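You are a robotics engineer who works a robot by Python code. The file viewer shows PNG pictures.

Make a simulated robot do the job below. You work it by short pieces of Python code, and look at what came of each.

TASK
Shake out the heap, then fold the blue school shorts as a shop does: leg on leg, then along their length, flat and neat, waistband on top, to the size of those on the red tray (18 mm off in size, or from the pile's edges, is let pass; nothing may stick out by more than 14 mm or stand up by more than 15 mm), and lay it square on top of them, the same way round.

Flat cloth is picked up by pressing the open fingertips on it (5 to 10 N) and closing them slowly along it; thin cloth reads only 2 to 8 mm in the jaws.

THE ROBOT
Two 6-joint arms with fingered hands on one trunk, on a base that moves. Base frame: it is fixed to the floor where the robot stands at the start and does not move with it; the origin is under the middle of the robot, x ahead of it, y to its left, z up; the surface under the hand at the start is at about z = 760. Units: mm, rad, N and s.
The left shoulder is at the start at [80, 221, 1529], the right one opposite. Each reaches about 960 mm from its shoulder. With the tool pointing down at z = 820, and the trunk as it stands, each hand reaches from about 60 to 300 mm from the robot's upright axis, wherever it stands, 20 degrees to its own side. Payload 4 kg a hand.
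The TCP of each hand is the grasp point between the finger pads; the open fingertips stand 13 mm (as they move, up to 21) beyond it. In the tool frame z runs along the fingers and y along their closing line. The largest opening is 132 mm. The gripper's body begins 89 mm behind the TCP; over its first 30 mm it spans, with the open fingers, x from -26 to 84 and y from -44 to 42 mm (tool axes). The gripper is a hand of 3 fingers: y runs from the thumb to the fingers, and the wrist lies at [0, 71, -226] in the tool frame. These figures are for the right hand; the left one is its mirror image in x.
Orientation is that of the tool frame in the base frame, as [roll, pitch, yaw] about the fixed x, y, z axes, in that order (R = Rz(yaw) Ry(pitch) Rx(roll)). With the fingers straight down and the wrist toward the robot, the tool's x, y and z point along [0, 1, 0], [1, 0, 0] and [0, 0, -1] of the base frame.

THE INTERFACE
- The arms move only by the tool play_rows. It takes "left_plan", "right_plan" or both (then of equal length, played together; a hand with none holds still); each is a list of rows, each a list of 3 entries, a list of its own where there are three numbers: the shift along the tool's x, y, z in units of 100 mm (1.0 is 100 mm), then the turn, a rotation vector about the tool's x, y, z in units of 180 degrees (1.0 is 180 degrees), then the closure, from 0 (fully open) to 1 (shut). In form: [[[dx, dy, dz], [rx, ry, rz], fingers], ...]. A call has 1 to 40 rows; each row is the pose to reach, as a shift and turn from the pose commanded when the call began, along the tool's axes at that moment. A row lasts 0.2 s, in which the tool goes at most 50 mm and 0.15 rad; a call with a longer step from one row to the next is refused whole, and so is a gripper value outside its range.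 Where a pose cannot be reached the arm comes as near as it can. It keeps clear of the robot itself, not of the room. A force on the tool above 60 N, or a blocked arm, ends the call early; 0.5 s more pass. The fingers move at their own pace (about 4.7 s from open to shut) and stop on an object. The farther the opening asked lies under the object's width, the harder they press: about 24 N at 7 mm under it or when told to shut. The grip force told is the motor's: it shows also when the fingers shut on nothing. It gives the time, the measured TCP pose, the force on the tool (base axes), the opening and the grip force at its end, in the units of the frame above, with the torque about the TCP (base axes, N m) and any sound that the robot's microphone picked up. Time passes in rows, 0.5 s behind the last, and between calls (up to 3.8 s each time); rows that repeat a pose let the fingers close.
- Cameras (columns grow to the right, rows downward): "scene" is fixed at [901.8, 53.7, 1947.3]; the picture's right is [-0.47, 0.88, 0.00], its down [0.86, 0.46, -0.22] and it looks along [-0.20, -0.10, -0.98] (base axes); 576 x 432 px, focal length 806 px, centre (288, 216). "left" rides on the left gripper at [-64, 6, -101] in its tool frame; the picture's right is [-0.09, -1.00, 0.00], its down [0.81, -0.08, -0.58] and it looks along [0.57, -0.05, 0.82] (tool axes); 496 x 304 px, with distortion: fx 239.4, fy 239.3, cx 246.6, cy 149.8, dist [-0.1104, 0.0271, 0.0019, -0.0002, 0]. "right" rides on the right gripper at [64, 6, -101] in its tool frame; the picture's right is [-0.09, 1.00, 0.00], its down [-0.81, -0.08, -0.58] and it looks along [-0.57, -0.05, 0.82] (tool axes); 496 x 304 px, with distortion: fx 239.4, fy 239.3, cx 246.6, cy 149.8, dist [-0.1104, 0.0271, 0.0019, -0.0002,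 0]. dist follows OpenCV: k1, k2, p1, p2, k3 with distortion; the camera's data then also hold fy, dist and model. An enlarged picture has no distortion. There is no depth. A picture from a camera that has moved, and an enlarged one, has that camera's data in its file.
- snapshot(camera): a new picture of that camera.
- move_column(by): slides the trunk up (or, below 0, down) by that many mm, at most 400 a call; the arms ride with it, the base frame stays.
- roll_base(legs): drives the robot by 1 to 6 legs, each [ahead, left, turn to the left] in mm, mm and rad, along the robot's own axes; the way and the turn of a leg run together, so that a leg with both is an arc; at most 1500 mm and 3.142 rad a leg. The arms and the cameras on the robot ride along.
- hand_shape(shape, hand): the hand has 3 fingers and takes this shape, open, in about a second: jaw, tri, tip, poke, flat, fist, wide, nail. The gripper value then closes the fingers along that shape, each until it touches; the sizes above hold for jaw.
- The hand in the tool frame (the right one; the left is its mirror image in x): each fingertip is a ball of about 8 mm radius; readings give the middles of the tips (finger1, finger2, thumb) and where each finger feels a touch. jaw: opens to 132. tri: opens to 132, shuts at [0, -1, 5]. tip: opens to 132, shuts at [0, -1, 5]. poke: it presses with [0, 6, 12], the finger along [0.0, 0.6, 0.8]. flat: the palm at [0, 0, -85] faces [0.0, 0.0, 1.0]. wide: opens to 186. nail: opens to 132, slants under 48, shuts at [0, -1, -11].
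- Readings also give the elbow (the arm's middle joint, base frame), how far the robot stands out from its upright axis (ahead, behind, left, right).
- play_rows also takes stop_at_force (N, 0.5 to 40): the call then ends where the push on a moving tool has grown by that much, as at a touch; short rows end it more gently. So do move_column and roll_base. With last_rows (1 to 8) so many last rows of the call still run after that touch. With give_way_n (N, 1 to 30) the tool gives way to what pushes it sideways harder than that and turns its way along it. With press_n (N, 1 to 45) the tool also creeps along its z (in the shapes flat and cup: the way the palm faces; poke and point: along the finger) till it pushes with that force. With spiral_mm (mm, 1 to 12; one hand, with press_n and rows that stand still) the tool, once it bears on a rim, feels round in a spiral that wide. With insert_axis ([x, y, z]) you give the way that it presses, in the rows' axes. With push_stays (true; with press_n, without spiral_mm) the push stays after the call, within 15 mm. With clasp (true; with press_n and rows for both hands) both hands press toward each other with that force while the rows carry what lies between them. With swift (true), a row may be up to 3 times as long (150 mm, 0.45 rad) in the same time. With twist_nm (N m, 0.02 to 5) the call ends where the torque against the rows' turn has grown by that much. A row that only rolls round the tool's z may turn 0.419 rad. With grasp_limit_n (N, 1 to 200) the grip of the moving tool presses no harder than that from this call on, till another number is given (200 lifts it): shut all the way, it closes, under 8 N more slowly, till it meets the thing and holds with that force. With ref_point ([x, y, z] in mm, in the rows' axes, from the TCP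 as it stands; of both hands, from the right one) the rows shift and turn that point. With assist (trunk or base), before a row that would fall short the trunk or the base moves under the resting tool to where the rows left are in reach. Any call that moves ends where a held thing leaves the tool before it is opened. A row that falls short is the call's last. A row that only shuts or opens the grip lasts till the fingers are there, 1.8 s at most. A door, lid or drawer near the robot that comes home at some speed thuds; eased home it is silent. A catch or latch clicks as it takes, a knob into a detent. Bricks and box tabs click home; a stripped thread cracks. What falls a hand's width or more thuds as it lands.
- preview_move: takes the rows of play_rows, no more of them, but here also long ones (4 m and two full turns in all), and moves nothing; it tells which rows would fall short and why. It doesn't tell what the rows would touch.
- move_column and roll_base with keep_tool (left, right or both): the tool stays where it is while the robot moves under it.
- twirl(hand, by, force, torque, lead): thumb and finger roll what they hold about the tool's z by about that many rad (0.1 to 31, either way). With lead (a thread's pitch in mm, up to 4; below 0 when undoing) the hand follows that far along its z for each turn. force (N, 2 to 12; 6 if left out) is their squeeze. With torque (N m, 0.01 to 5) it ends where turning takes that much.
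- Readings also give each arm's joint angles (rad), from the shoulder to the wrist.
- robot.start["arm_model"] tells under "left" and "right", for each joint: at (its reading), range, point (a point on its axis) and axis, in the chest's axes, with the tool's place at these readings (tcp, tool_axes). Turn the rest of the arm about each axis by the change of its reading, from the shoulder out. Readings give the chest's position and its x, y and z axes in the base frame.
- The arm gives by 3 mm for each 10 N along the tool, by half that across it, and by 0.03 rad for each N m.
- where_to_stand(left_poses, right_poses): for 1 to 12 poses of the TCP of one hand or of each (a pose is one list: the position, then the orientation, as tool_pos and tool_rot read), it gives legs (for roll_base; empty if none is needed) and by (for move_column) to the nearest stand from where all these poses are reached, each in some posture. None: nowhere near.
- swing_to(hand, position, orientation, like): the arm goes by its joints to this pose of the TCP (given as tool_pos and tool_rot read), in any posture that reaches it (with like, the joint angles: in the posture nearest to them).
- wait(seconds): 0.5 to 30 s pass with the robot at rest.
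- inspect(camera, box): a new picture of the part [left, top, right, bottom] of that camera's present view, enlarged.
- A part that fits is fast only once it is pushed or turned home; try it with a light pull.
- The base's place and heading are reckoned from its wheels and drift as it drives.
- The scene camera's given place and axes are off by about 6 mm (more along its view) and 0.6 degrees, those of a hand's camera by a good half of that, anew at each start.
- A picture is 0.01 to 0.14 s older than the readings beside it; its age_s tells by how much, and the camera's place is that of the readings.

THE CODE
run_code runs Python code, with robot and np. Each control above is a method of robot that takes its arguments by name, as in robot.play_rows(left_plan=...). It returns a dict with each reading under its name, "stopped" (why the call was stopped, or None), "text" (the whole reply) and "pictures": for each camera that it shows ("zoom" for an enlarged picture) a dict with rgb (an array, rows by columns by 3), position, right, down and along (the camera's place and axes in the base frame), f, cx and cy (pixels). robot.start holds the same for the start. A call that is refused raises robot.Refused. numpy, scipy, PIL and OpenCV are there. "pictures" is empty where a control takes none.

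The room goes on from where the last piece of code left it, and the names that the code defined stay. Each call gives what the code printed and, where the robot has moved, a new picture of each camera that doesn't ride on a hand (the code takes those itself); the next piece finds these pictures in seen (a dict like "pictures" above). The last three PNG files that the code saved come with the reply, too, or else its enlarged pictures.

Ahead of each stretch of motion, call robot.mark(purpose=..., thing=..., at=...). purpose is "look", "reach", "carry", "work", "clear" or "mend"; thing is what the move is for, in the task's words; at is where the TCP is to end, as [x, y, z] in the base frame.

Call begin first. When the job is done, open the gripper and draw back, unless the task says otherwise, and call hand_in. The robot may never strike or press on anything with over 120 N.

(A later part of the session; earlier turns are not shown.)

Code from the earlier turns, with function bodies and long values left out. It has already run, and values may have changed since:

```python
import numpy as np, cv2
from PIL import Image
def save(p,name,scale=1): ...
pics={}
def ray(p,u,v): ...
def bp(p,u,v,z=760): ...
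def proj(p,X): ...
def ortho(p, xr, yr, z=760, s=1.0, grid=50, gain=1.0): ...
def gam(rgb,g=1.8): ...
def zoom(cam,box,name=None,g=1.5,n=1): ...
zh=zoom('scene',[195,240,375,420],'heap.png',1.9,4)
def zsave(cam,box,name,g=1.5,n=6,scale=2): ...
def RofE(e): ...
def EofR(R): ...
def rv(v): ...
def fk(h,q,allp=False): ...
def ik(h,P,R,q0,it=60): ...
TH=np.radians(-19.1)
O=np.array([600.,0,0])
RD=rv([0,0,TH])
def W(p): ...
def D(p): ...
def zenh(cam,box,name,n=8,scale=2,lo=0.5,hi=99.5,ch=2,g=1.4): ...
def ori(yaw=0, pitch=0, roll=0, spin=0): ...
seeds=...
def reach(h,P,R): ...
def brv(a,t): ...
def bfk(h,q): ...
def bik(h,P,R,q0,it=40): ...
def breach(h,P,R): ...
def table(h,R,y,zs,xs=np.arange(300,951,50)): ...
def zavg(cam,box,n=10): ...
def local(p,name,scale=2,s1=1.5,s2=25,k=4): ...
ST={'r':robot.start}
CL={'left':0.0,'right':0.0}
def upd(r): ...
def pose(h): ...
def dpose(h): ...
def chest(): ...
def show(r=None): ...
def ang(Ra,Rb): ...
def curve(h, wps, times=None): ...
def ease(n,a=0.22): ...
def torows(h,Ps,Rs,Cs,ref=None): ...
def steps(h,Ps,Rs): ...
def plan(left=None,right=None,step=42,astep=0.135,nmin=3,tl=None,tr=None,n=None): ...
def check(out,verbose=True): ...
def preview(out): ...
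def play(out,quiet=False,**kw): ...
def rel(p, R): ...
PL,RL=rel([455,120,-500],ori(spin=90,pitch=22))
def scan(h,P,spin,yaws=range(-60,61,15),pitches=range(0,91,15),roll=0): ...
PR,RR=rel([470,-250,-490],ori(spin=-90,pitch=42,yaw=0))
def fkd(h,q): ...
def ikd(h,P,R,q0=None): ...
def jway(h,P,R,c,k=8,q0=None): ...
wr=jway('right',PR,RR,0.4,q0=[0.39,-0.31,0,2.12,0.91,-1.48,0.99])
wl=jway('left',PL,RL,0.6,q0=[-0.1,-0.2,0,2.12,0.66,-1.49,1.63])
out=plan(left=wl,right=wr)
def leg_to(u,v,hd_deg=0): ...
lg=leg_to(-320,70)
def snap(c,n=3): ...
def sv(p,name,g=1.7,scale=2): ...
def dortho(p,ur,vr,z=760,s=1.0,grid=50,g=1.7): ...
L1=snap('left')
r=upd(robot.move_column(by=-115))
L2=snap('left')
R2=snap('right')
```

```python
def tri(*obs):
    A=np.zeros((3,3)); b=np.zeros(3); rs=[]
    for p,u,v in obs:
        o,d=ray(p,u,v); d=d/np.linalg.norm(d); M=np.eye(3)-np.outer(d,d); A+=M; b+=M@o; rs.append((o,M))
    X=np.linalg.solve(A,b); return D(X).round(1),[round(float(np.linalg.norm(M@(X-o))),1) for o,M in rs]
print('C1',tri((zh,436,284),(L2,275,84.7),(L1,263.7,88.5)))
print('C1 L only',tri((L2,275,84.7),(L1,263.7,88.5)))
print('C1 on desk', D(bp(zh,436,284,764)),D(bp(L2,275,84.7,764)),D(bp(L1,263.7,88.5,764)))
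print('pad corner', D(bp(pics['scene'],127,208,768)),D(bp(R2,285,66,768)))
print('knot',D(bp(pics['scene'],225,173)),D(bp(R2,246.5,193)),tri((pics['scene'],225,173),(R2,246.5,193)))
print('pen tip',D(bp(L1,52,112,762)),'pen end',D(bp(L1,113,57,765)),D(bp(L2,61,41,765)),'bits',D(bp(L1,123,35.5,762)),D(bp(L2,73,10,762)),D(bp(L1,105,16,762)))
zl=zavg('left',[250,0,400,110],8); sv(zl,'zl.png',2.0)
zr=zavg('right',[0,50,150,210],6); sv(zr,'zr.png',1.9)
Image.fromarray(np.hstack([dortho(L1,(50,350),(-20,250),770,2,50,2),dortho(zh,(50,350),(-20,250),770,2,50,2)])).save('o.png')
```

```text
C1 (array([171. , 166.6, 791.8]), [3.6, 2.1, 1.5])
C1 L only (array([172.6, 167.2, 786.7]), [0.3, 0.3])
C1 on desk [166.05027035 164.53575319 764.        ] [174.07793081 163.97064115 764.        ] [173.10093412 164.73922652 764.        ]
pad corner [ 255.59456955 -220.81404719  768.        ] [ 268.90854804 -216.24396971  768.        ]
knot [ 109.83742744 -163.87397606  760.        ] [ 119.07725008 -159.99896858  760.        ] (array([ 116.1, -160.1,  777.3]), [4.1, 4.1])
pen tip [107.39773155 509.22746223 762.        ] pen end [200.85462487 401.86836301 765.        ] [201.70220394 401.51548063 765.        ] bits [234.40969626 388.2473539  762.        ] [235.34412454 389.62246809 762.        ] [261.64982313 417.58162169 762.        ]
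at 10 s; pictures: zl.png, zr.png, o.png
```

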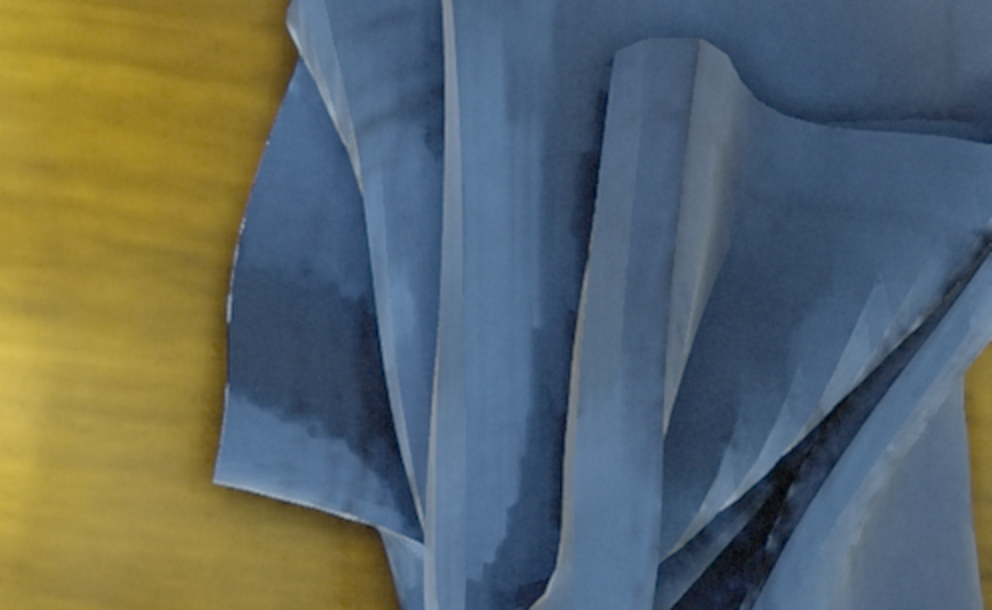

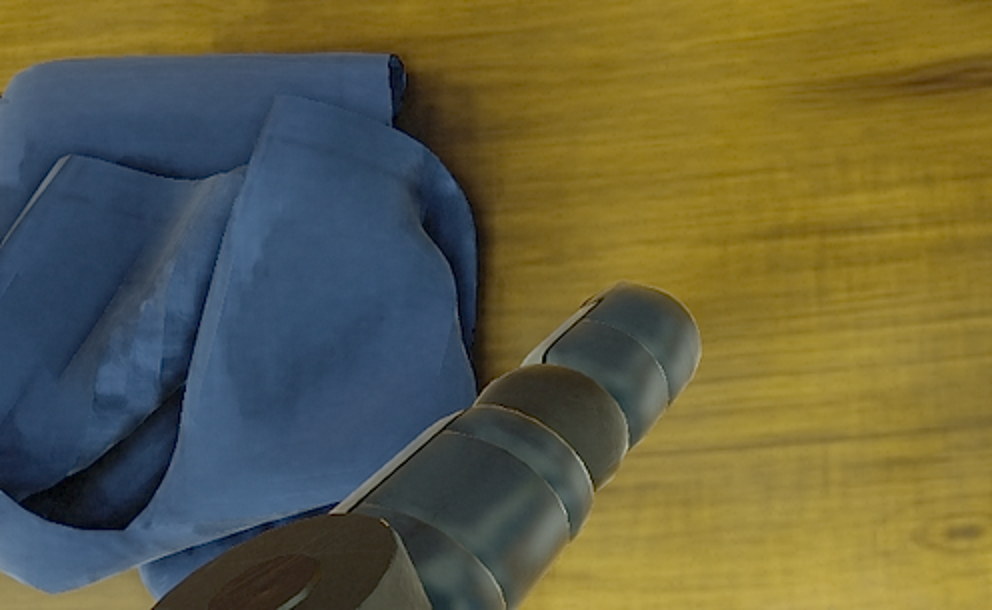

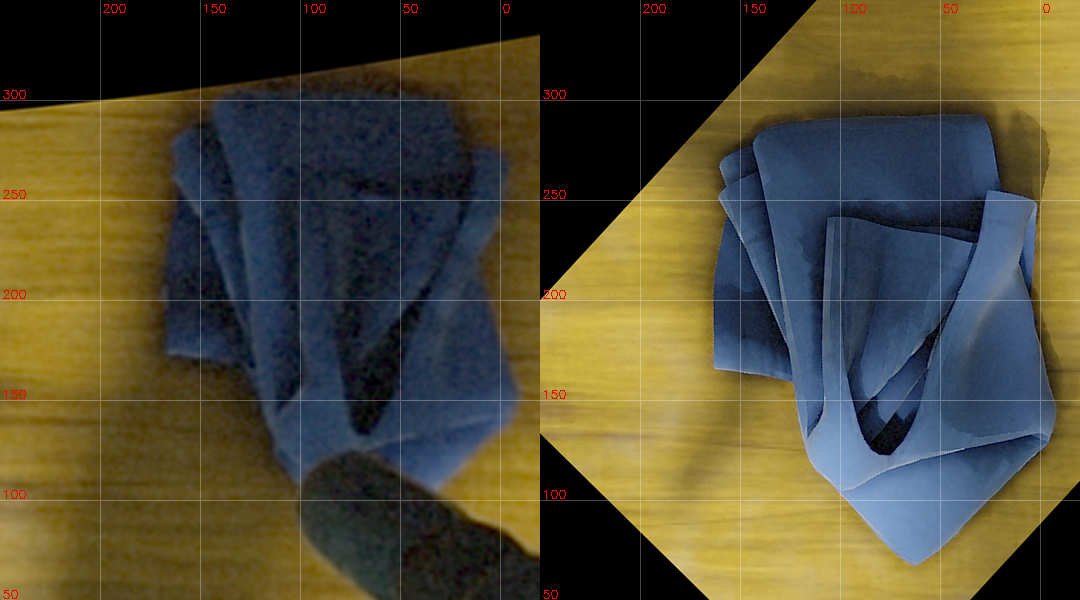

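```python
im=dortho(zl,(140,290),(80,200),764,6,10,2.0); Image.fromarray(im).save('o.png')
for sp in (30,45,60,90,120,150,160,170,180,190):
    for h,s in (('left',sp),('right',sp)):
        cp,C=chest(); P=C.T@(W([200,152,775])-cp); R=C.T@RD@ori(spin=s)
        best=[]
        for sd in seeds+[[0,0.2,0,1.2,0.3,-1,2.6],[0,0.2,0,1.2,-0.3,-1,-2.6]]:
            q,e,m=ik(h,P,R,sd)
            if e<1: best.append((round(m.min(),2),tuple(q.round(2))))
        print(h,s,sorted(set(best))[-1:] )
```

```text
left 30 [(np.float64(0.06), (np.float64(-0.22), np.float64(0.41), np.float64(0.0), np.float64(1.01), np.float64(0.48), np.float64(-1.95), np.float64(0.79)))]
right 30 []
left 45 [(np.float64(0.16), (np.float64(-0.19), np.float64(0.37), np.float64(0.0), np.float64(1.09), np.float64(0.58), np.float64(-1.85), np.float64(1.02)))]
right 45 []
left 60 [(np.float64(0.28), (np.float64(-0.18), np.float64(0.31), np.float64(0.0), np.float64(1.17), np.float64(0.66), np.float64(-1.73), np.float64(1.24)))]
right 60 []
left 90 [(np.float64(0.57), (np.float64(-0.17), np.float64(0.2), np.float64(0.0), np.float64(1.32), np.float64(0.7), np.float64(-1.44), np.float64(1.66)))]
right 90 [(np.float64(0.29), (np.float64(-0.69), np.float64(0.68), np.float64(0.0), np.float64(0.57), np.float64(-0.52), np.float64(-1.72), np.float64(-0.83)))]
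left 120 [(np.float64(0.85), (np.float64(-0.21), np.float64(0.11), np.float64(0.0), np.float64(1.44), np.float64(0.57), np.float64(-1.12), np.float64(2.15)))]
right 120 [(np.float64(0.46), (np.float64(-0.71), np.float64(0.51), np.float64(0.0), np.float64(0.87), np.float64(-0.68), np.float64(-1.55), np.float64(-1.29)))]
left 150 [(np.float64(0.19), (np.float64(-0.28), np.float64(0.05), np.float64(0.0), np.float64(1.51), np.float64(0.21), np.float64(-0.89), np.float64(2.81)))]
right 150 [(np.float64(0.73), (np.float64(-0.71), np.float64(0.37), np.float64(0.0), np.float64(1.08), np.float64(-0.69), np.float64(-1.27), np.float64(-1.75)))]
left 160 []
right 160 [(np.float64(0.83), (np.float64(-0.7), np.float64(0.33), np.float64(0.0), np.float64(1.14), np.float64(-0.65), np.float64(-1.17), np.float64(-1.91)))]
left 170 [(np.float64(0.06), (np.float64(-0.34), np.float64(0.05), np.float64(0.0), np.float64(1.51), np.float64(-0.13), np.float64(-0.88), np.float64(-2.94)))]
right 170 [(np.float64(0.91), (np.float64(-0.69), np.float64(0.3), np.float64(0.0), np.float64(1.18), np.float64(-0.59), np.float64(-1.08), np.float64(-2.09)))]
left 180 [(np.float64(0.32), (np.float64(-0.37), np.float64(0.06), np.float64(0.0), np.float64(1.5), np.float64(-0.29), np.float64(-0.92), np.float64(-2.68)))]
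right 180 [(np.float64(0.71), (np.float64(-0.67), np.float64(0.28), np.float64(0.0), np.float64(1.22), np.float64(-0.5), np.float64(-0.98), np.float64(-2.29)))]
left 190 [(np.float64(0.55), (np.float64(-0.4), np.float64(0.08), np.float64(0.0), np.float64(1.48), np.float64(-0.42), np.float64(-0.99), np.float64(-2.45)))]
right 190 [(np.float64(0.49), (np.float64(-0.65), np.float64(0.25), np.float64(0.0), np.float64(1.25), np.float64(-0.39), np.float64(-0.91), np.float64(-2.51)))]
at 10 s; pictures: o.png
```

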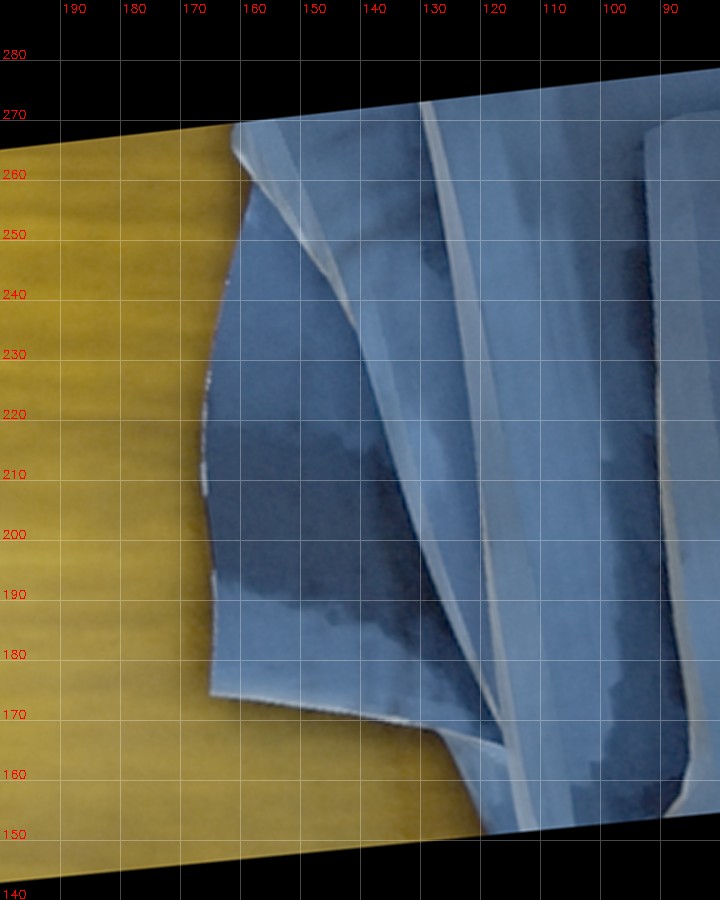

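```python
robot.mark(purpose='reach',thing='waistband corner of the blue school shorts',at=list(map(float,W([195,160,775]))))
out=plan(left=[([198,178,840],ori(spin=90,pitch=0),0.6)]); check(out)
r=play(out)
L3=snap('left'); sv(L3,'l3.png',2.0)
z3=zavg('left',[190,20,360,190],6); sv(z3,'z3.png',2.0)
```

```text
left rows 4 max err 0.0 min margin 0.38 at 3 end q [-0.11  0.18  0.    1.54  0.7  -1.62  1.75] max dq 0.20
t 11.2 stopped None chest [-319.   72. 1413.] base [318.1, 172.7, -0.322]
  left desk [197.  178.5 840.7] z [-0.    0.01 -1.  ] y [-0.    1.    0.01] F [-0.5  0.2  0.8] gap 52.6 grip 0.0 q [-0.12  0.16  0.    1.57  0.69 -1.63  1.76]
  right desk [ 153.7 -171.9  925.1] z [ 0.67  0.   -0.74] y [ 0.01 -1.    0.  ] F [ 0.7  1.8 -1.5] gap 80.0 grip 0.0 q [ 0.39 -0.32  0.    2.14  0.91 -1.49  0.99]
   left joints allow a turn about the tool's z of [0.698, -1.222]
at 11 s; pictures: scene, l3.png, z3.png
```

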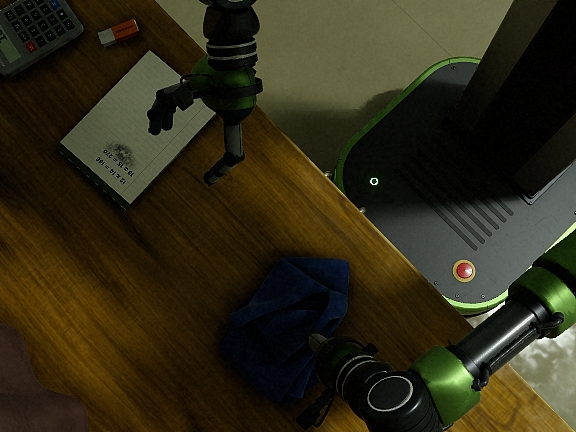

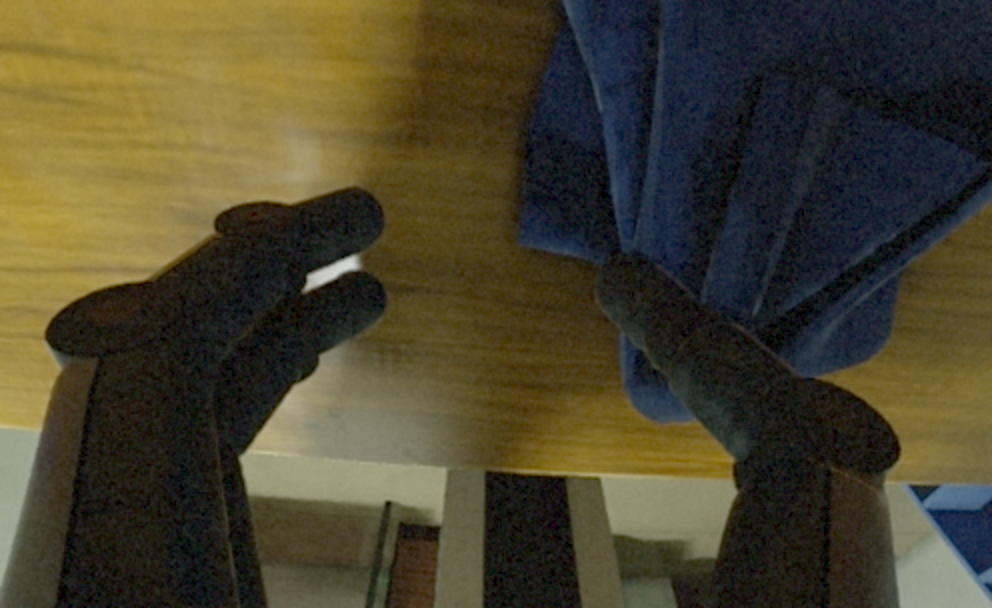

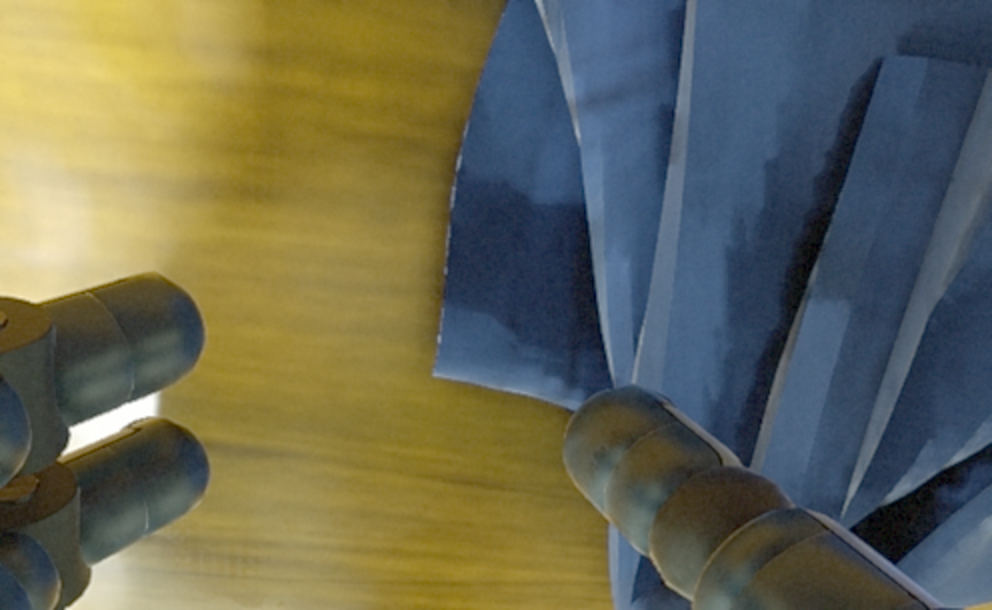

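```python
def t2(a,pa,b,pb): return tri((a,pa[0]/2,pa[1]/2),(b,pb[0]/2,pb[1]/2))
print('C1',t2(zl,(214,483),z3,(433,376)))
print('B',t2(zl,(615,52),z3,(882,58)))
print('band line on C2 layer',t2(zl,(362,122),z3,(578,108)))
print('layer kink',t2(zl,(357,170),z3,(580,145)))
print('edge',D(bp(L3,150,228,760)),D(bp(L3,300,238.5,760)),D(bp(L2,150,214,760)),D(bp(L2,350,225,760)),D(bp(L1,190,182.5,760)))
Image.fromarray(np.hstack([dortho(zl,(140,290),(90,190),764,5,10,2.0),dortho(z3,(140,290),(90,190),764,5,10,2.0)])).save('o.png')
```

```text
C1 (array([173.3, 166.3, 776.2]), [0.1, 0.1])
B (array([249.4, 111. , 809. ]), [0.1, 0.1])
band line on C2 layer (array([236.9, 151.2, 799.7]), [0.2, 0.2])
layer kink (array([230.4, 149.2, 795.4]), [0.5, 0.5])
edge [  4.14843699 281.08608873 760.        ] [  2.96160194  90.75037736 760.        ] [  3.87593121 300.36821768 760.        ] [  8.18834233  41.02009681 760.        ] [  5.62911898 272.25642658 760.        ]
at 11 s; pictures: o.png
```

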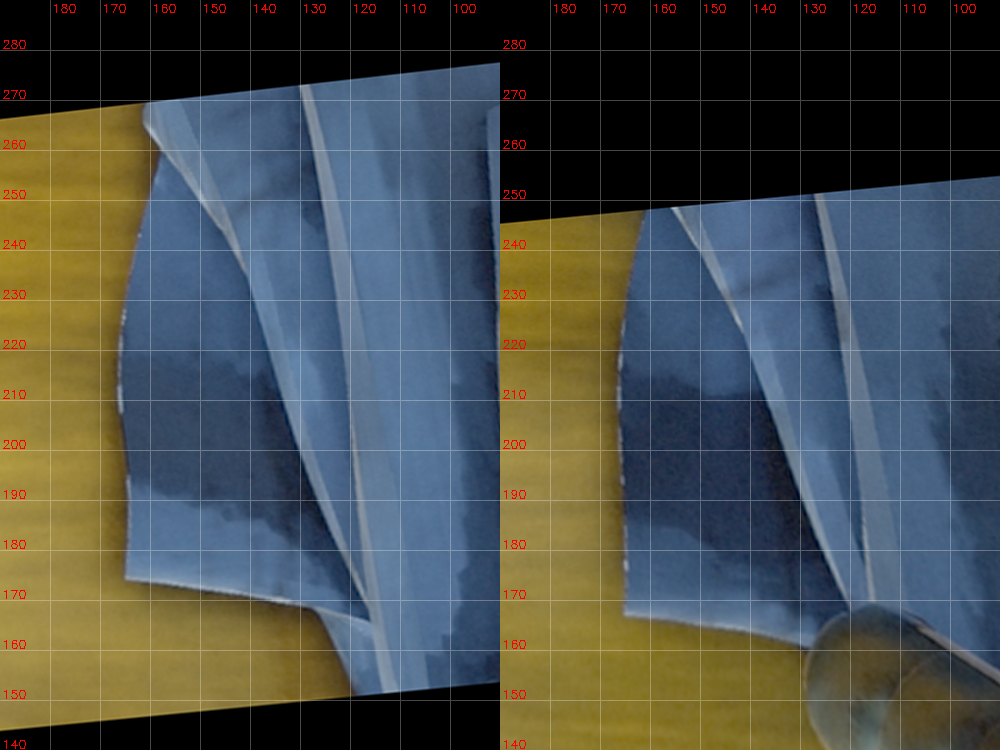

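```python
def hp(im,s=8):
    g=np.log(im.astype(float).mean(2)+2); return cv2.GaussianBlur(g,(0,0),1.2)-cv2.GaussianBlur(g,(0,0),s)
for z in range(750,772,2):
    a=hp(dortho(L2,(160,240),(200,300),z,2,0)); b=hp(dortho(L3,(160,240),(200,300),z,2,0))
    print(z,round(np.corrcoef(a.ravel(),b.ravel())[0,1],3),end='; ')
print()
def tilt(spin,t):   # lean so that the two fingers are lower than the thumb for t>0
    R=ori(spin=spin); return R@rv([np.radians(t),0,0])
print(tilt(135,30).round(2))
for sp in (110,120,130,140,150,160):
    for t in (15,25,35):
        q,e,m=ikd('left',[188,151,775],tilt(sp,t)); print(sp,t,round(e,1),m.min().round(2),q.round(2))
```

```text
750 0.008; 752 -0.004; 754 -0.018; 756 -0.008; 758 0.041; 760 0.097; 762 0.108; 764 0.056; 766 -0.008; 768 -0.031; 770 -0.034; 
[[-0.71 -0.61  0.35]
 [-0.71  0.61 -0.35]
 [ 0.   -0.5  -0.87]]
110 15 0.0 0.82 [-0.07  0.04  0.    1.44  0.94 -1.19  1.74]
110 25 0.0 0.8 [ 0.01  0.03  0.    1.39  1.16 -1.21  1.57]
110 35 0.0 0.75 [ 0.08  0.03  0.    1.29  1.37 -1.26  1.39]
120 15 0.0 0.98 [-0.1  -0.01  0.    1.5   0.9  -1.03  1.89]
120 25 0.0 0.98 [-0.03 -0.04  0.    1.46  1.15 -1.02  1.67]
120 35 0.0 0.94 [ 0.04 -0.05  0.    1.38  1.4  -1.07  1.44]
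130 15 0.0 0.94 [-0.14 -0.05  0.    1.55  0.81 -0.87  2.06]
130 25 0.0 1.04 [-0.07 -0.1   0.    1.52  1.11 -0.82  1.79]
130 35 0.0 1.03 [-0.01 -0.13  0.    1.46  1.43 -0.85  1.48]
140 15 0.0 0.7 [-0.19 -0.09  0.    1.59  0.66 -0.72  2.3 ]
140 25 0.0 1.0 [-0.14 -0.15  0.    1.57  1.01 -0.61  1.96]
140 35 0.0 0.97 [-0.09 -0.18  0.    1.51  1.46 -0.6   1.53]
150 15 0.0 0.38 [-0.25 -0.11  0.    1.61  0.42 -0.6   2.63]
150 25 0.0 0.72 [-0.22 -0.18  0.    1.6   0.77 -0.42  2.28]
150 35 0.0 0.93 [-0.19 -0.22  0.    1.55  1.48 -0.33  1.58]
160 15 12.3 0.0 [-0.32 -0.12  0.    1.62  0.07 -0.54  3.  ]
160 25 0.0 0.03 [-0.31 -0.19  0.    1.61  0.15 -0.29  2.98]
160 35 0.0 0.91 [-0.31 -0.24  0.    1.56  1.29 -0.05  1.84]
at 11 s; pictures: none, as the robot has not moved
```

```python
def in_tool(h,p,u,v,x):
    P,R=pose(h); o,d=ray(p,u,v); o=R.T@(o-P); d=R.T@d; t=(x-o[0])/d[0]; return (o+t*d).round(1)
for nm,uv,x in [('tip',(352,217),-12),('d1',(262,215),-23),('d1 out',(215,222),-23),('d2',(103,318),-24),('d2 out',(47,338),-24),('th tip',(628,285),0),('th d2',(845,425),-13),('th d2 out',(900,455),-13)]:
    print(nm,in_tool('left',L3,uv[0]/2,uv[1]/2,x))
print(ST['r']['left_fingertips'])
```

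```text
tip [-12.   35.1   5.4]
d1 [-23.   46.  -18.5]
d1 out [-23.   53.3 -22.5]
d2 [-24.   53.9 -53.3]
d2 out [-24.   58.4 -58. ]
th tip [  0.  -36.2   3.2]
th d2 [-13.  -55.6 -53.8]
th d2 out [-13.  -61.7 -59.5]
[[-12.4, 34.0, 5.8], [11.7, 33.7, 4.9], [-0.1, -34.6, 4.3]]
at 11 s; pictures: none, as the robot has not moved
```

```python
RG=tilt(148,33)
def tcp_for(R,g,thumb_xy,fz):
    th=R@np.array([0,-(g/2+8.6),4.2]); fi=R@np.array([0,g/2+7.8,5.2])
    return np.array([thumb_xy[0]-th[0],thumb_xy[1]-th[1],fz-fi[2]])
def cl(g): return 1-g/132
TXY=(200,150)
Pg=tcp_for(RG,34,TXY,777); print(Pg)
out=plan(left=[(Pg+[-3,6,28],tilt(135,24),cl(38)),(Pg,RG,cl(34))],astep=0.12); check(out)
r=play(out)
L4=snap('left'); sv(L4,'l4.png',2.0)
z4=zavg('left',[170,70,340,200],6); sv(z4,'z4.png',2.0)
```

```text
[179.85253935 162.58953068 794.86813502]
left rows 13 max err 0.0 min margin 0.40 at 0 end q [-0.14 -0.25  0.    1.65  1.23 -0.44  1.81] max dq 0.15
t 14.3 stopped None chest [-320.   72. 1413.] base [318.1, 172.7, -0.322]
  left desk [180.  162.7 794.2] z [ 0.46 -0.29 -0.84] y [-0.71  0.45 -0.54] F [-0.  -0.5  2.3] gap 34.3 grip 0.0 q [-0.14 -0.26  0.    1.66  1.23 -0.44  1.81]
  right desk [ 154.2 -171.8  924.9] z [ 0.67  0.   -0.74] y [ 0.01 -1.    0.  ] F [ 0.7  1.8 -1.5] gap 80.0 grip 0.0 q [ 0.39 -0.32  0.    2.14  0.91 -1.49  0.99]
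   left joints allow a turn about the tool's z of [5.585, -0.175]
at 14 s; pictures: scene, l4.png, z4.png
```

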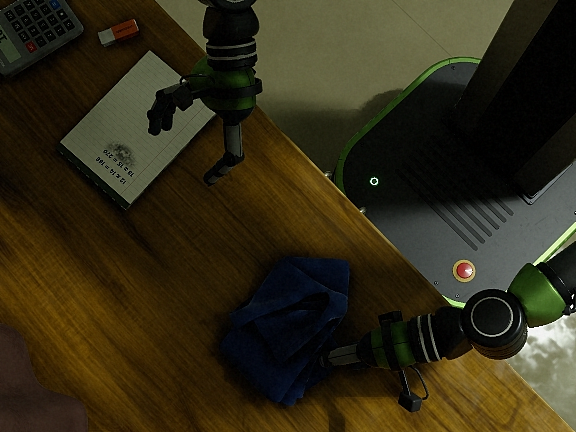

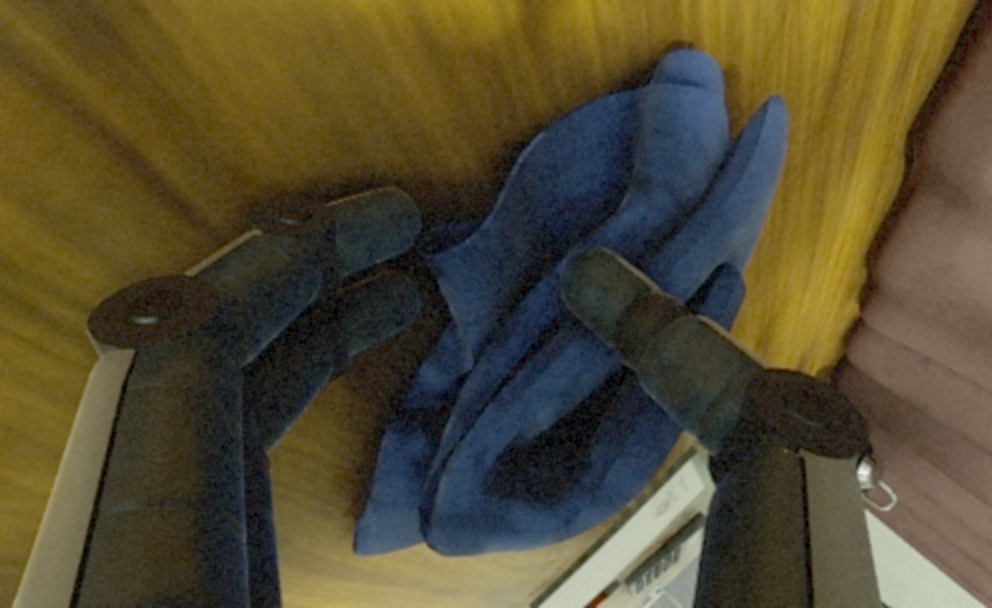

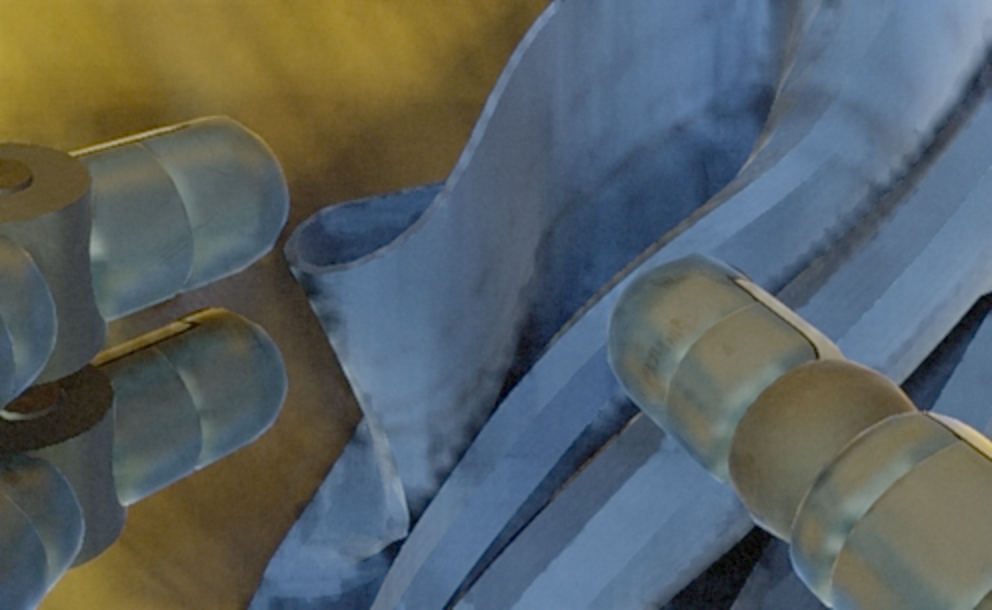

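```python
def bpv(p,u,v,ax,val):
    o,d=ray(p,u,v); o=D(o); d=RD.T@d; t=(val-o[ax])/d[ax]; return (o+t*d).round(1)
print(tri((z4,288/2,252/2),(zl,107,241.5),(z3,216.5,188)))
for uv in [(288,252),(330,268),(400,240),(445,185),(490,100),(550,10),(330,208),(440,183)]:
    print(uv,bpv(z4,uv[0]/2,uv[1]/2,1,166))
for sp,t in ((148,10),(145,10),(140,10)):
    q,e,m=ikd('left',[188,155,778],tilt(sp,t)); print(sp,t,round(e,1),m.min().round(2),q.round(2))
```

```text
(array([172.5, 166.3, 772.2]), [1.2, 1.1, 1.3])
(288, 252) [172.8 166.  769.9]
(330, 268) [175.  166.  777.2]
(400, 240) [183.  166.  781.2]
(445, 185) [191.5 166.  778.8]
(490, 100) [203.7 166.  771.8]
(550, 10) [218.6 166.  765.4]
(330, 208) [180.2 166.  768.4]
(440, 183) [191.3 166.  777.9]
148 10 0.0 0.36 [-0.25 -0.07  0.    1.61  0.38 -0.73  2.64]
145 10 0.0 0.45 [-0.23 -0.06  0.    1.6   0.44 -0.76  2.55]
140 10 0.0 0.59 [-0.21 -0.05  0.    1.59  0.54 -0.81  2.41]
at 14 s; pictures: none, as the robot has not moved
```

```python
RG=tilt(146,7); TXY=(201,146)
Pg=tcp_for(RG,36,TXY,777); print(Pg)
out=plan(left=[(tcp_for(tilt(147,18),35,(200,150),778),tilt(147,18),cl(34)),(Pg,RG,cl(34))],astep=0.11); check(out); play(out,quiet=True)
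def line(h,dP,n,c=None):
    P,R=dpose(h); s=np.arange(1,n+1)/n
    return (P+np.outer(s,dP),np.array([R]*n),np.full(n,CL[h]) if c is None else CL[h]+(c-CL[h])*s)
r=play({'left':line('left',[0,0,-13],7)},stop_at_force=5)
L5=snap('left'); z5=zavg('left',[170,70,340,200],6); sv(z5,'z5.png',2.0); print(r['text'])
```

```text
[178.6876319  161.04988231 785.30546905]
left rows 6 max err 0.0 min margin 0.37 at 5 end q [-0.24 -0.07  0.    1.64  0.37 -0.83  2.63] max dq 0.26
t 18.1 stopped stopped in row 7 (left hand): the force on the tool changed by as much as was asked; the commanded pose now lies on the row's line, as far along as the tool got chest [-319.   72. 1413.] base [318.1, 172.7, -0.322]
  left desk [180.2 160.2 777.6] z [ 0.1  -0.07 -0.99] y [-0.83  0.55 -0.12] F [-0.7 -0.1  2.2] gap 34.3 grip 0.0 q [-0.24 -0.08  0.    1.63  0.37 -0.8   2.63]
  right desk [ 154.7 -172.   924.6] z [ 0.67  0.   -0.74] y [ 0.01 -1.    0.  ] F [ 0.7  2.3 -1.1] gap 80.0 grip 0.1 q [ 0.39 -0.32  0.    2.14  0.91 -1.49  0.99]
   left joints allow a turn about the tool's z of [2.094, -0.175]
   stopped in row 7 (left hand) the force on the tool changed by as much as was asked; the commanded pose now lies on the row's line, as far along as the tool got
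clock: 18.1
left_tool_pos: [822.7, 92.4, 777.6]
left_tool_rot: [-3.019, -0.003, -2.493]
left_ft_force: [-0.7, 0.1, 2.2]
left_ft_torque: [0.06, -0.04, 0.04]
left_finger_gap: 34.3
left_grip_force: 0.0
left_shape: jaw
left_fingertips: [[-12.0, 25.7, 5.0], [11.3, 25.9, 5.6], [0.1, -25.9, 3.9]]
left_joint angles: [-0.239, -0.077, 0.0, 1.634, 0.37, -0.803, 2.628]
left_elbow: [474.0, 353.0, 1036.0]
right_tool_pos: [689.9, -213.1, 924.6]
right_tool_rot: [3.137, -0.731, -0.32]
right_ft_force: [1.4, 1.9, -1.1]
right_ft_torque: [-0.27, 0.06, -0.21]
right_finger_gap: 80.0
right_grip_force: 0.1
right_shape: jaw
right_fingertips: [[11.7, 48.4, 4.5], [-11.5, 48.3, 5.5], [0.1, -49.4, 3.5]]
right_joint angles: [0.391, -0.318, 0.0, 2.14, 0.911, -1.489, 0.986]
right_elbow: [265.0, -8.0, 1045.0]
left joints allow a turn about the tool's z of: [2.094, -0.175]
trunk travel left (down, up): [-666.0, 174.0]
robot x, y, heading: [318.1, 172.7, -0.322]
stands out: [560.0, 290.0, 310.0, 390.0]
chest position: [322.2, 172.6, 1412.9]
chest axes: [[0.9487, -0.3161, -0.0015], [0.3161, 0.9487, 0.0002], [0.0014, -0.0007, 1.0]]
stopped in row 7 (left hand): the force on the tool changed by as much as was asked; the commanded pose now lies on the row's line, as far along as the tool got
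at 18 s; pictures: scene, z5.png
```

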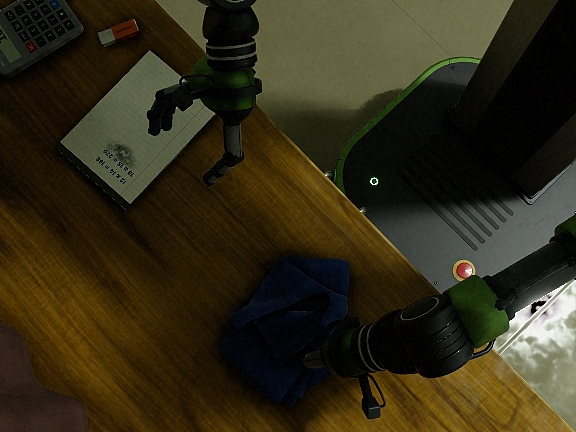

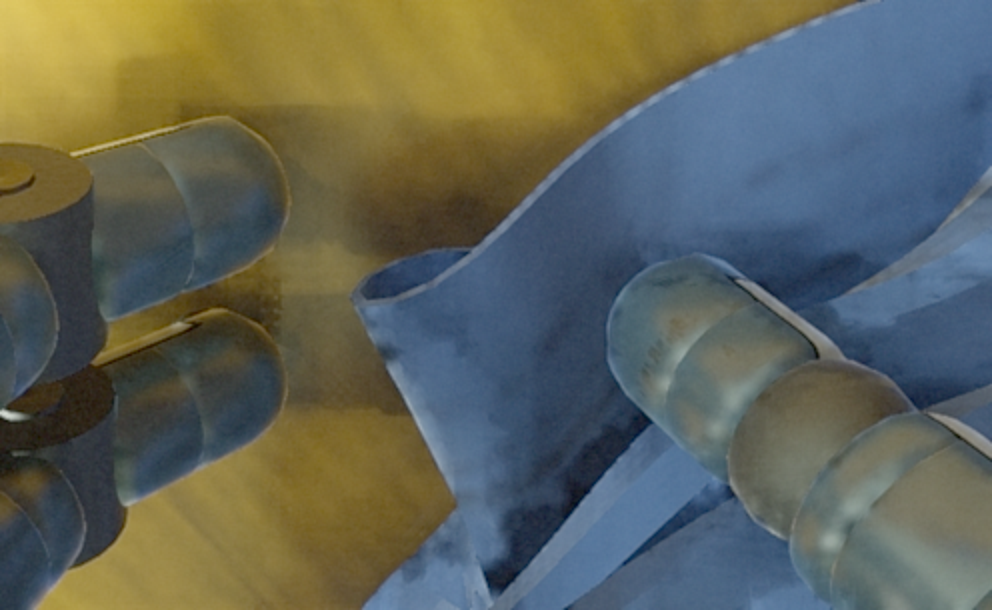

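```python
print(D(bp(z5,176,149,772)),D(bp(z5,228,250,772)))
P,R=dpose('left'); th=P+R@np.array([0,-25.9,3.9]); print(th)
gs=[34,34,30,26,22,18,14,10,6,2,0,0]; ts=[5,3.5,3.5,3.5,3.5,3.5,3.5,3.5,3.5,3.5,3.5,3.5]
Rs=np.array([tilt(146,t) for t in ts]); Ps=np.array([tcp_for(Rk,g,th[:2]+np.array([-0.83,0.56])*(34-g)*0.12,769.3) for Rk,g in zip(Rs,gs)])
print(Ps.round(1))
robot.mark(purpose='reach',thing='waistband corner of the blue school shorts',at=list(map(float,W(Ps[-1]))))
r=play({'left':(Ps,Rs,np.array([cl(g) for g in gs]))},press_n=6)
z6=zavg('left',[170,70,340,200],6); sv(z6,'z6.png',2.0); print(r['left_fingertips'])
```

```text
[171.46911008 166.20502732 772.        ] [166.7973416  132.75104991 772.        ]
[201.9769475  145.6411304  776.89647545]
[[180.5 160.1 776.6]
 [180.6 160.1 776. ]
 [181.8 159.2 775.9]
 [183.1 158.4 775.8]
 [184.4 157.5 775.6]
 [185.6 156.7 775.5]
 [186.9 155.8 775.4]
 [188.1 155.  775.3]
 [189.4 154.1 775.1]
 [190.6 153.3 775. ]
 [191.3 152.9 775. ]
 [191.3 152.9 775. ]]
t 21.0 stopped None chest [-320.   72. 1413.] base [318.1, 172.7, -0.322]
  left desk [190.7 152.9 771.8] z [ 0.06 -0.04 -1.  ] y [-0.83  0.56 -0.07] F [-1.7  0.6  5.4] gap 9.8 grip 23.9 q [-0.26 -0.01  0.    1.56  0.33 -0.84  2.66]
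  right desk [ 154.1 -171.9  924.9] z [ 0.67  0.   -0.74] y [ 0.01 -1.    0.  ] F [ 0.5  2.4 -1.1] gap 80.0 grip 0.1 q [ 0.39 -0.32  0.    2.14  0.91 -1.49  0.99]
   left_touch [None, [11.0, 5.0, 10.7], None]
   left joints allow a turn about the tool's z of [2.269, -0.175]
[[-11.6, 6.3, 2.1], [12.0, 7.1, 2.4], [-0.3, -3.8, -1.2]]
at 21 s; pictures: scene, z6.png
```

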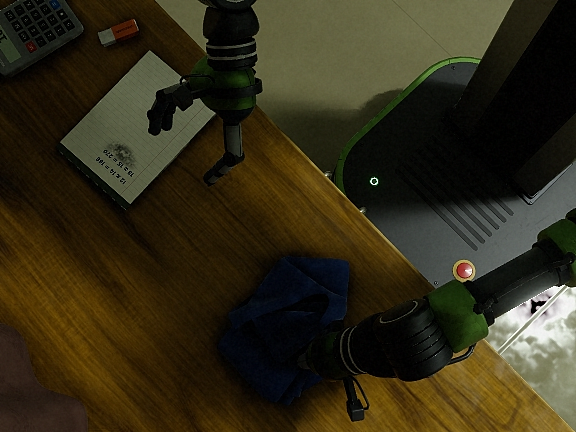

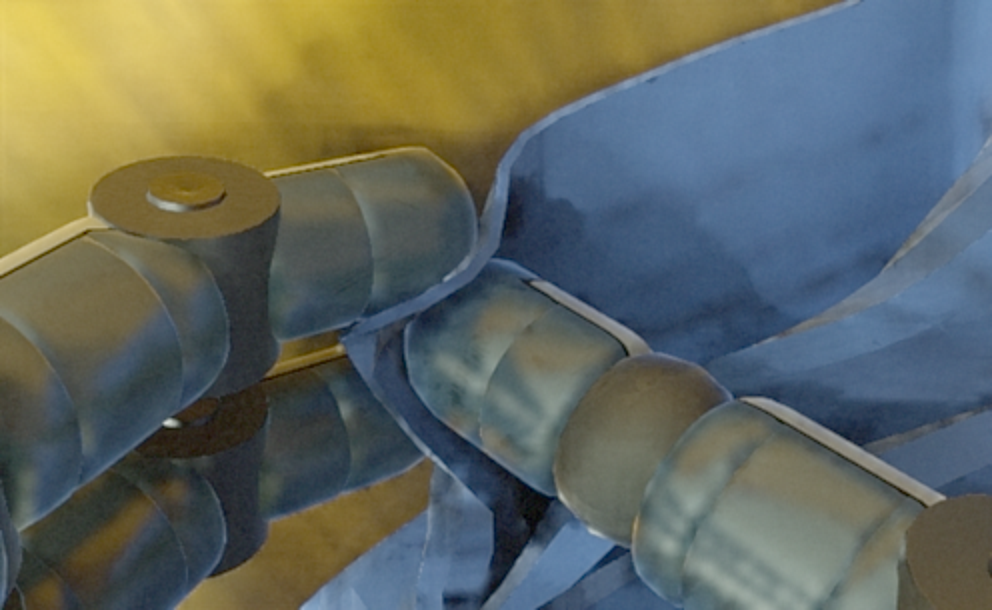

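```python
P,R=dpose('left')
wl=[(P+[0,0,35],R,1),([200,150,930],ori(spin=125,pitch=12),1),([225,150,1090],ori(spin=100,pitch=42),1),([250,150,1235],ori(spin=90,pitch=65),1)]
out=plan(left=wl,step=30,astep=0.1); check(out); preview(out)
```

```text
left rows 23 max err 0.0 min margin 0.11 at 22 end q [-0.26  0.17  0.    2.46  0.48 -1.45  1.62] max dq 0.08
every row is in reach
left fingertips at the last pose, as now bent (base frame): [[894.0, 62.0, 1243.0], [886.0, 66.0, 1221.0], [883.0, 55.0, 1233.0]]
at 21 s; pictures: scene
```

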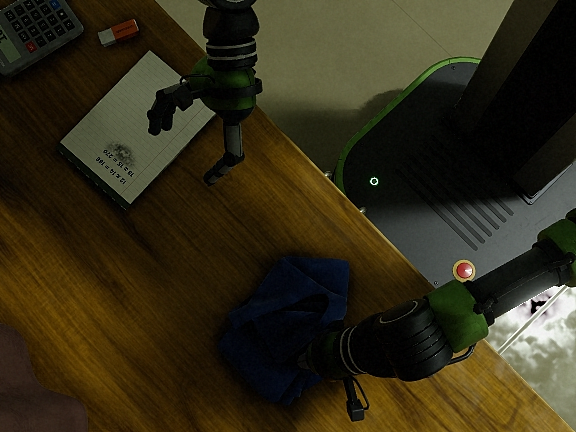

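```python
robot.mark(purpose='work',thing='blue school shorts (lift out of the heap)',at=list(map(float,W([250,150,1235]))))
r=play(out)
Lh=snap('left'); Rh=snap('right'); sv(Lh,'l.png',2.0); sv(Rh,'r.png',1.8)
zs=zavg('scene',[170,216,458,432],4); sv(zs,'s.png',2.0)
```

```text
t 26.2 stopped None chest [-319.   72. 1413.] base [318.1, 172.7, -0.322]
  left desk [ 251.1  148.7 1233.2] z [ 0.91  0.01 -0.42] y [-0.01  1.    0.  ] F [-0.9 -0.8  0.9] gap 6.6 grip 24.3 q [-0.27  0.16  0.    2.47  0.46 -1.45  1.63]
  right desk [ 154.1 -171.9  924.9] z [ 0.67  0.   -0.74] y [ 0.01 -1.    0.  ] F [ 0.3  2.3 -1. ] gap 80.0 grip 0.1 q [ 0.39 -0.32  0.    2.14  0.91 -1.49  0.99]
   left joints allow a turn about the tool's z of [0.698, -1.047]
at 32 s; pictures: scene, l.png, r.png, s.png
```

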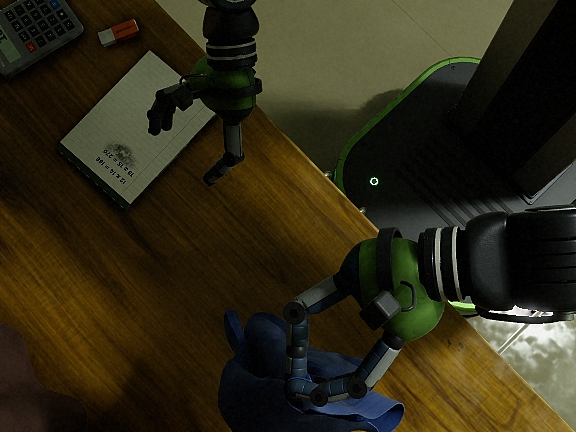

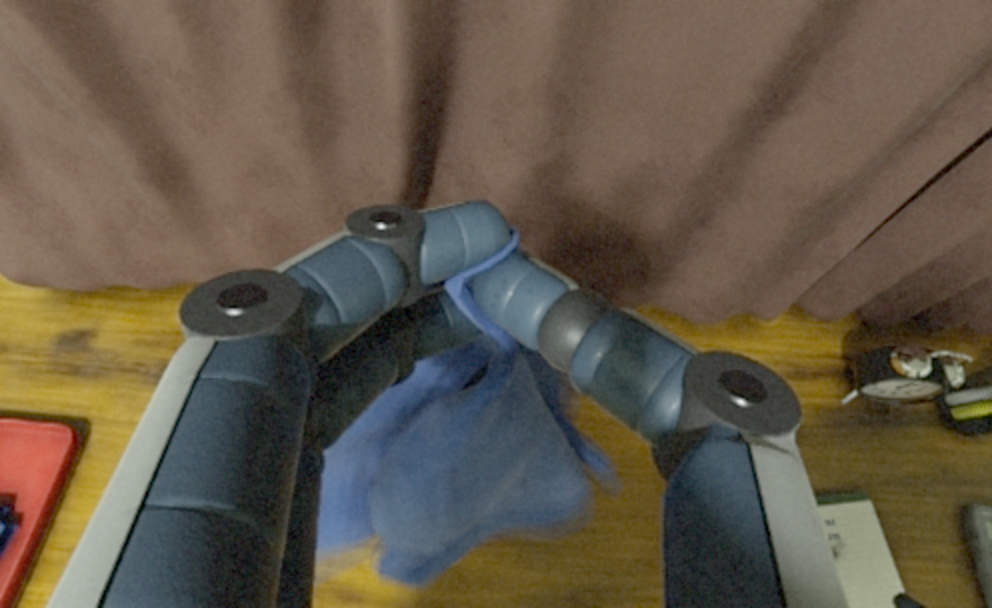

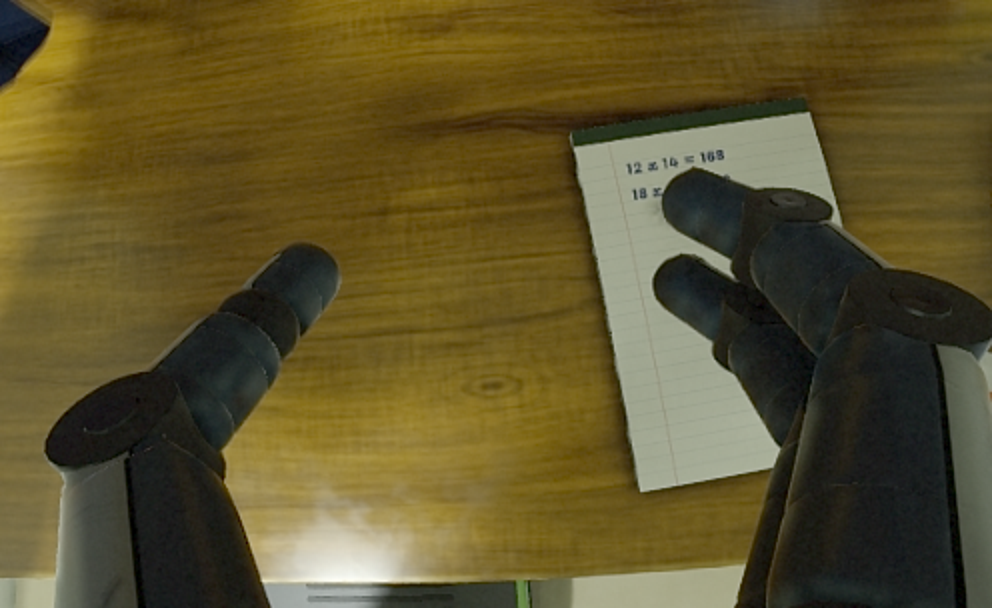

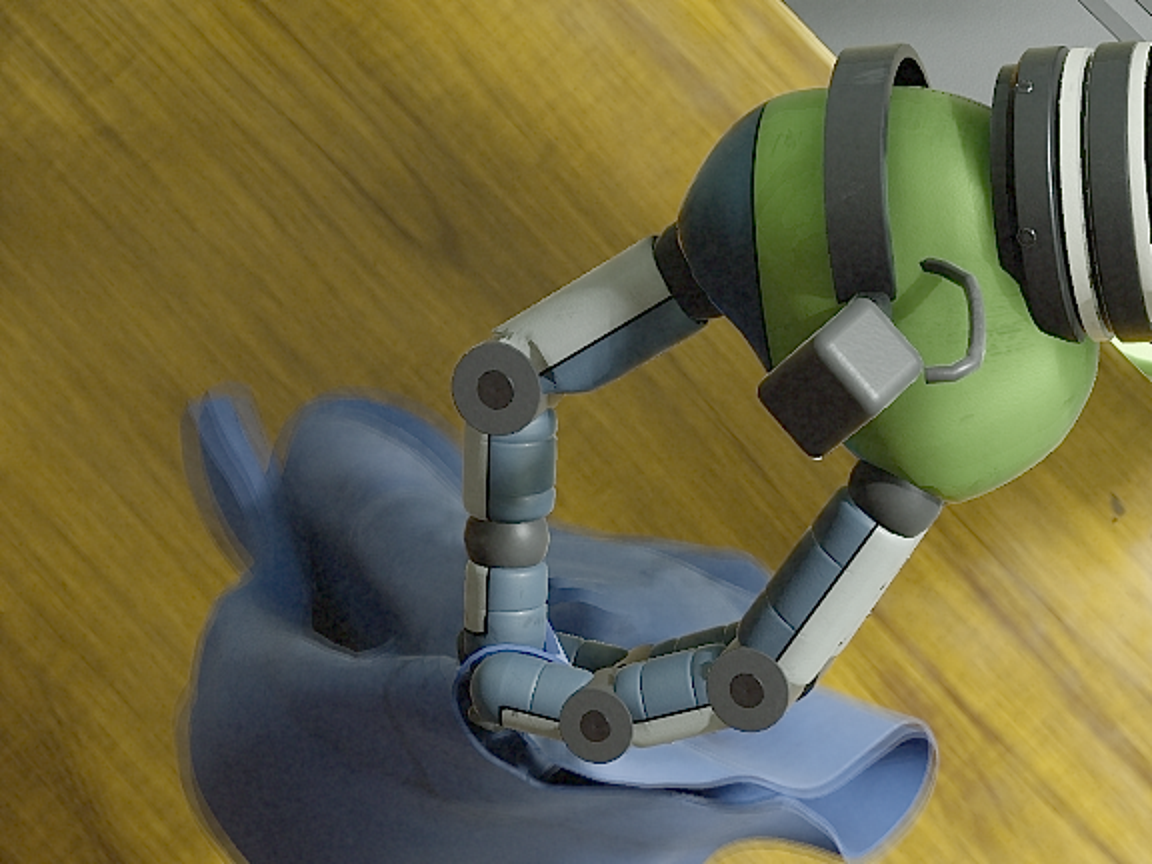

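```python
zs=zavg('scene',[200,288,440,432],1); sv(zs,'s.png',2.0)
zl=zavg('left',[140,140,340,304],1); sv(zl,'l.png',2.0)
zs2=zavg('scene',[200,288,440,432],1); print(np.abs(zs2['avg']-zs['avg']).mean())
Image.fromarray(dortho(zs2,(100,350),(0,350),960,3,50,2.0)).save('o.png')
```

```text
2.0473036694101507
at 33 s; pictures: s.png, l.png, o.png
```

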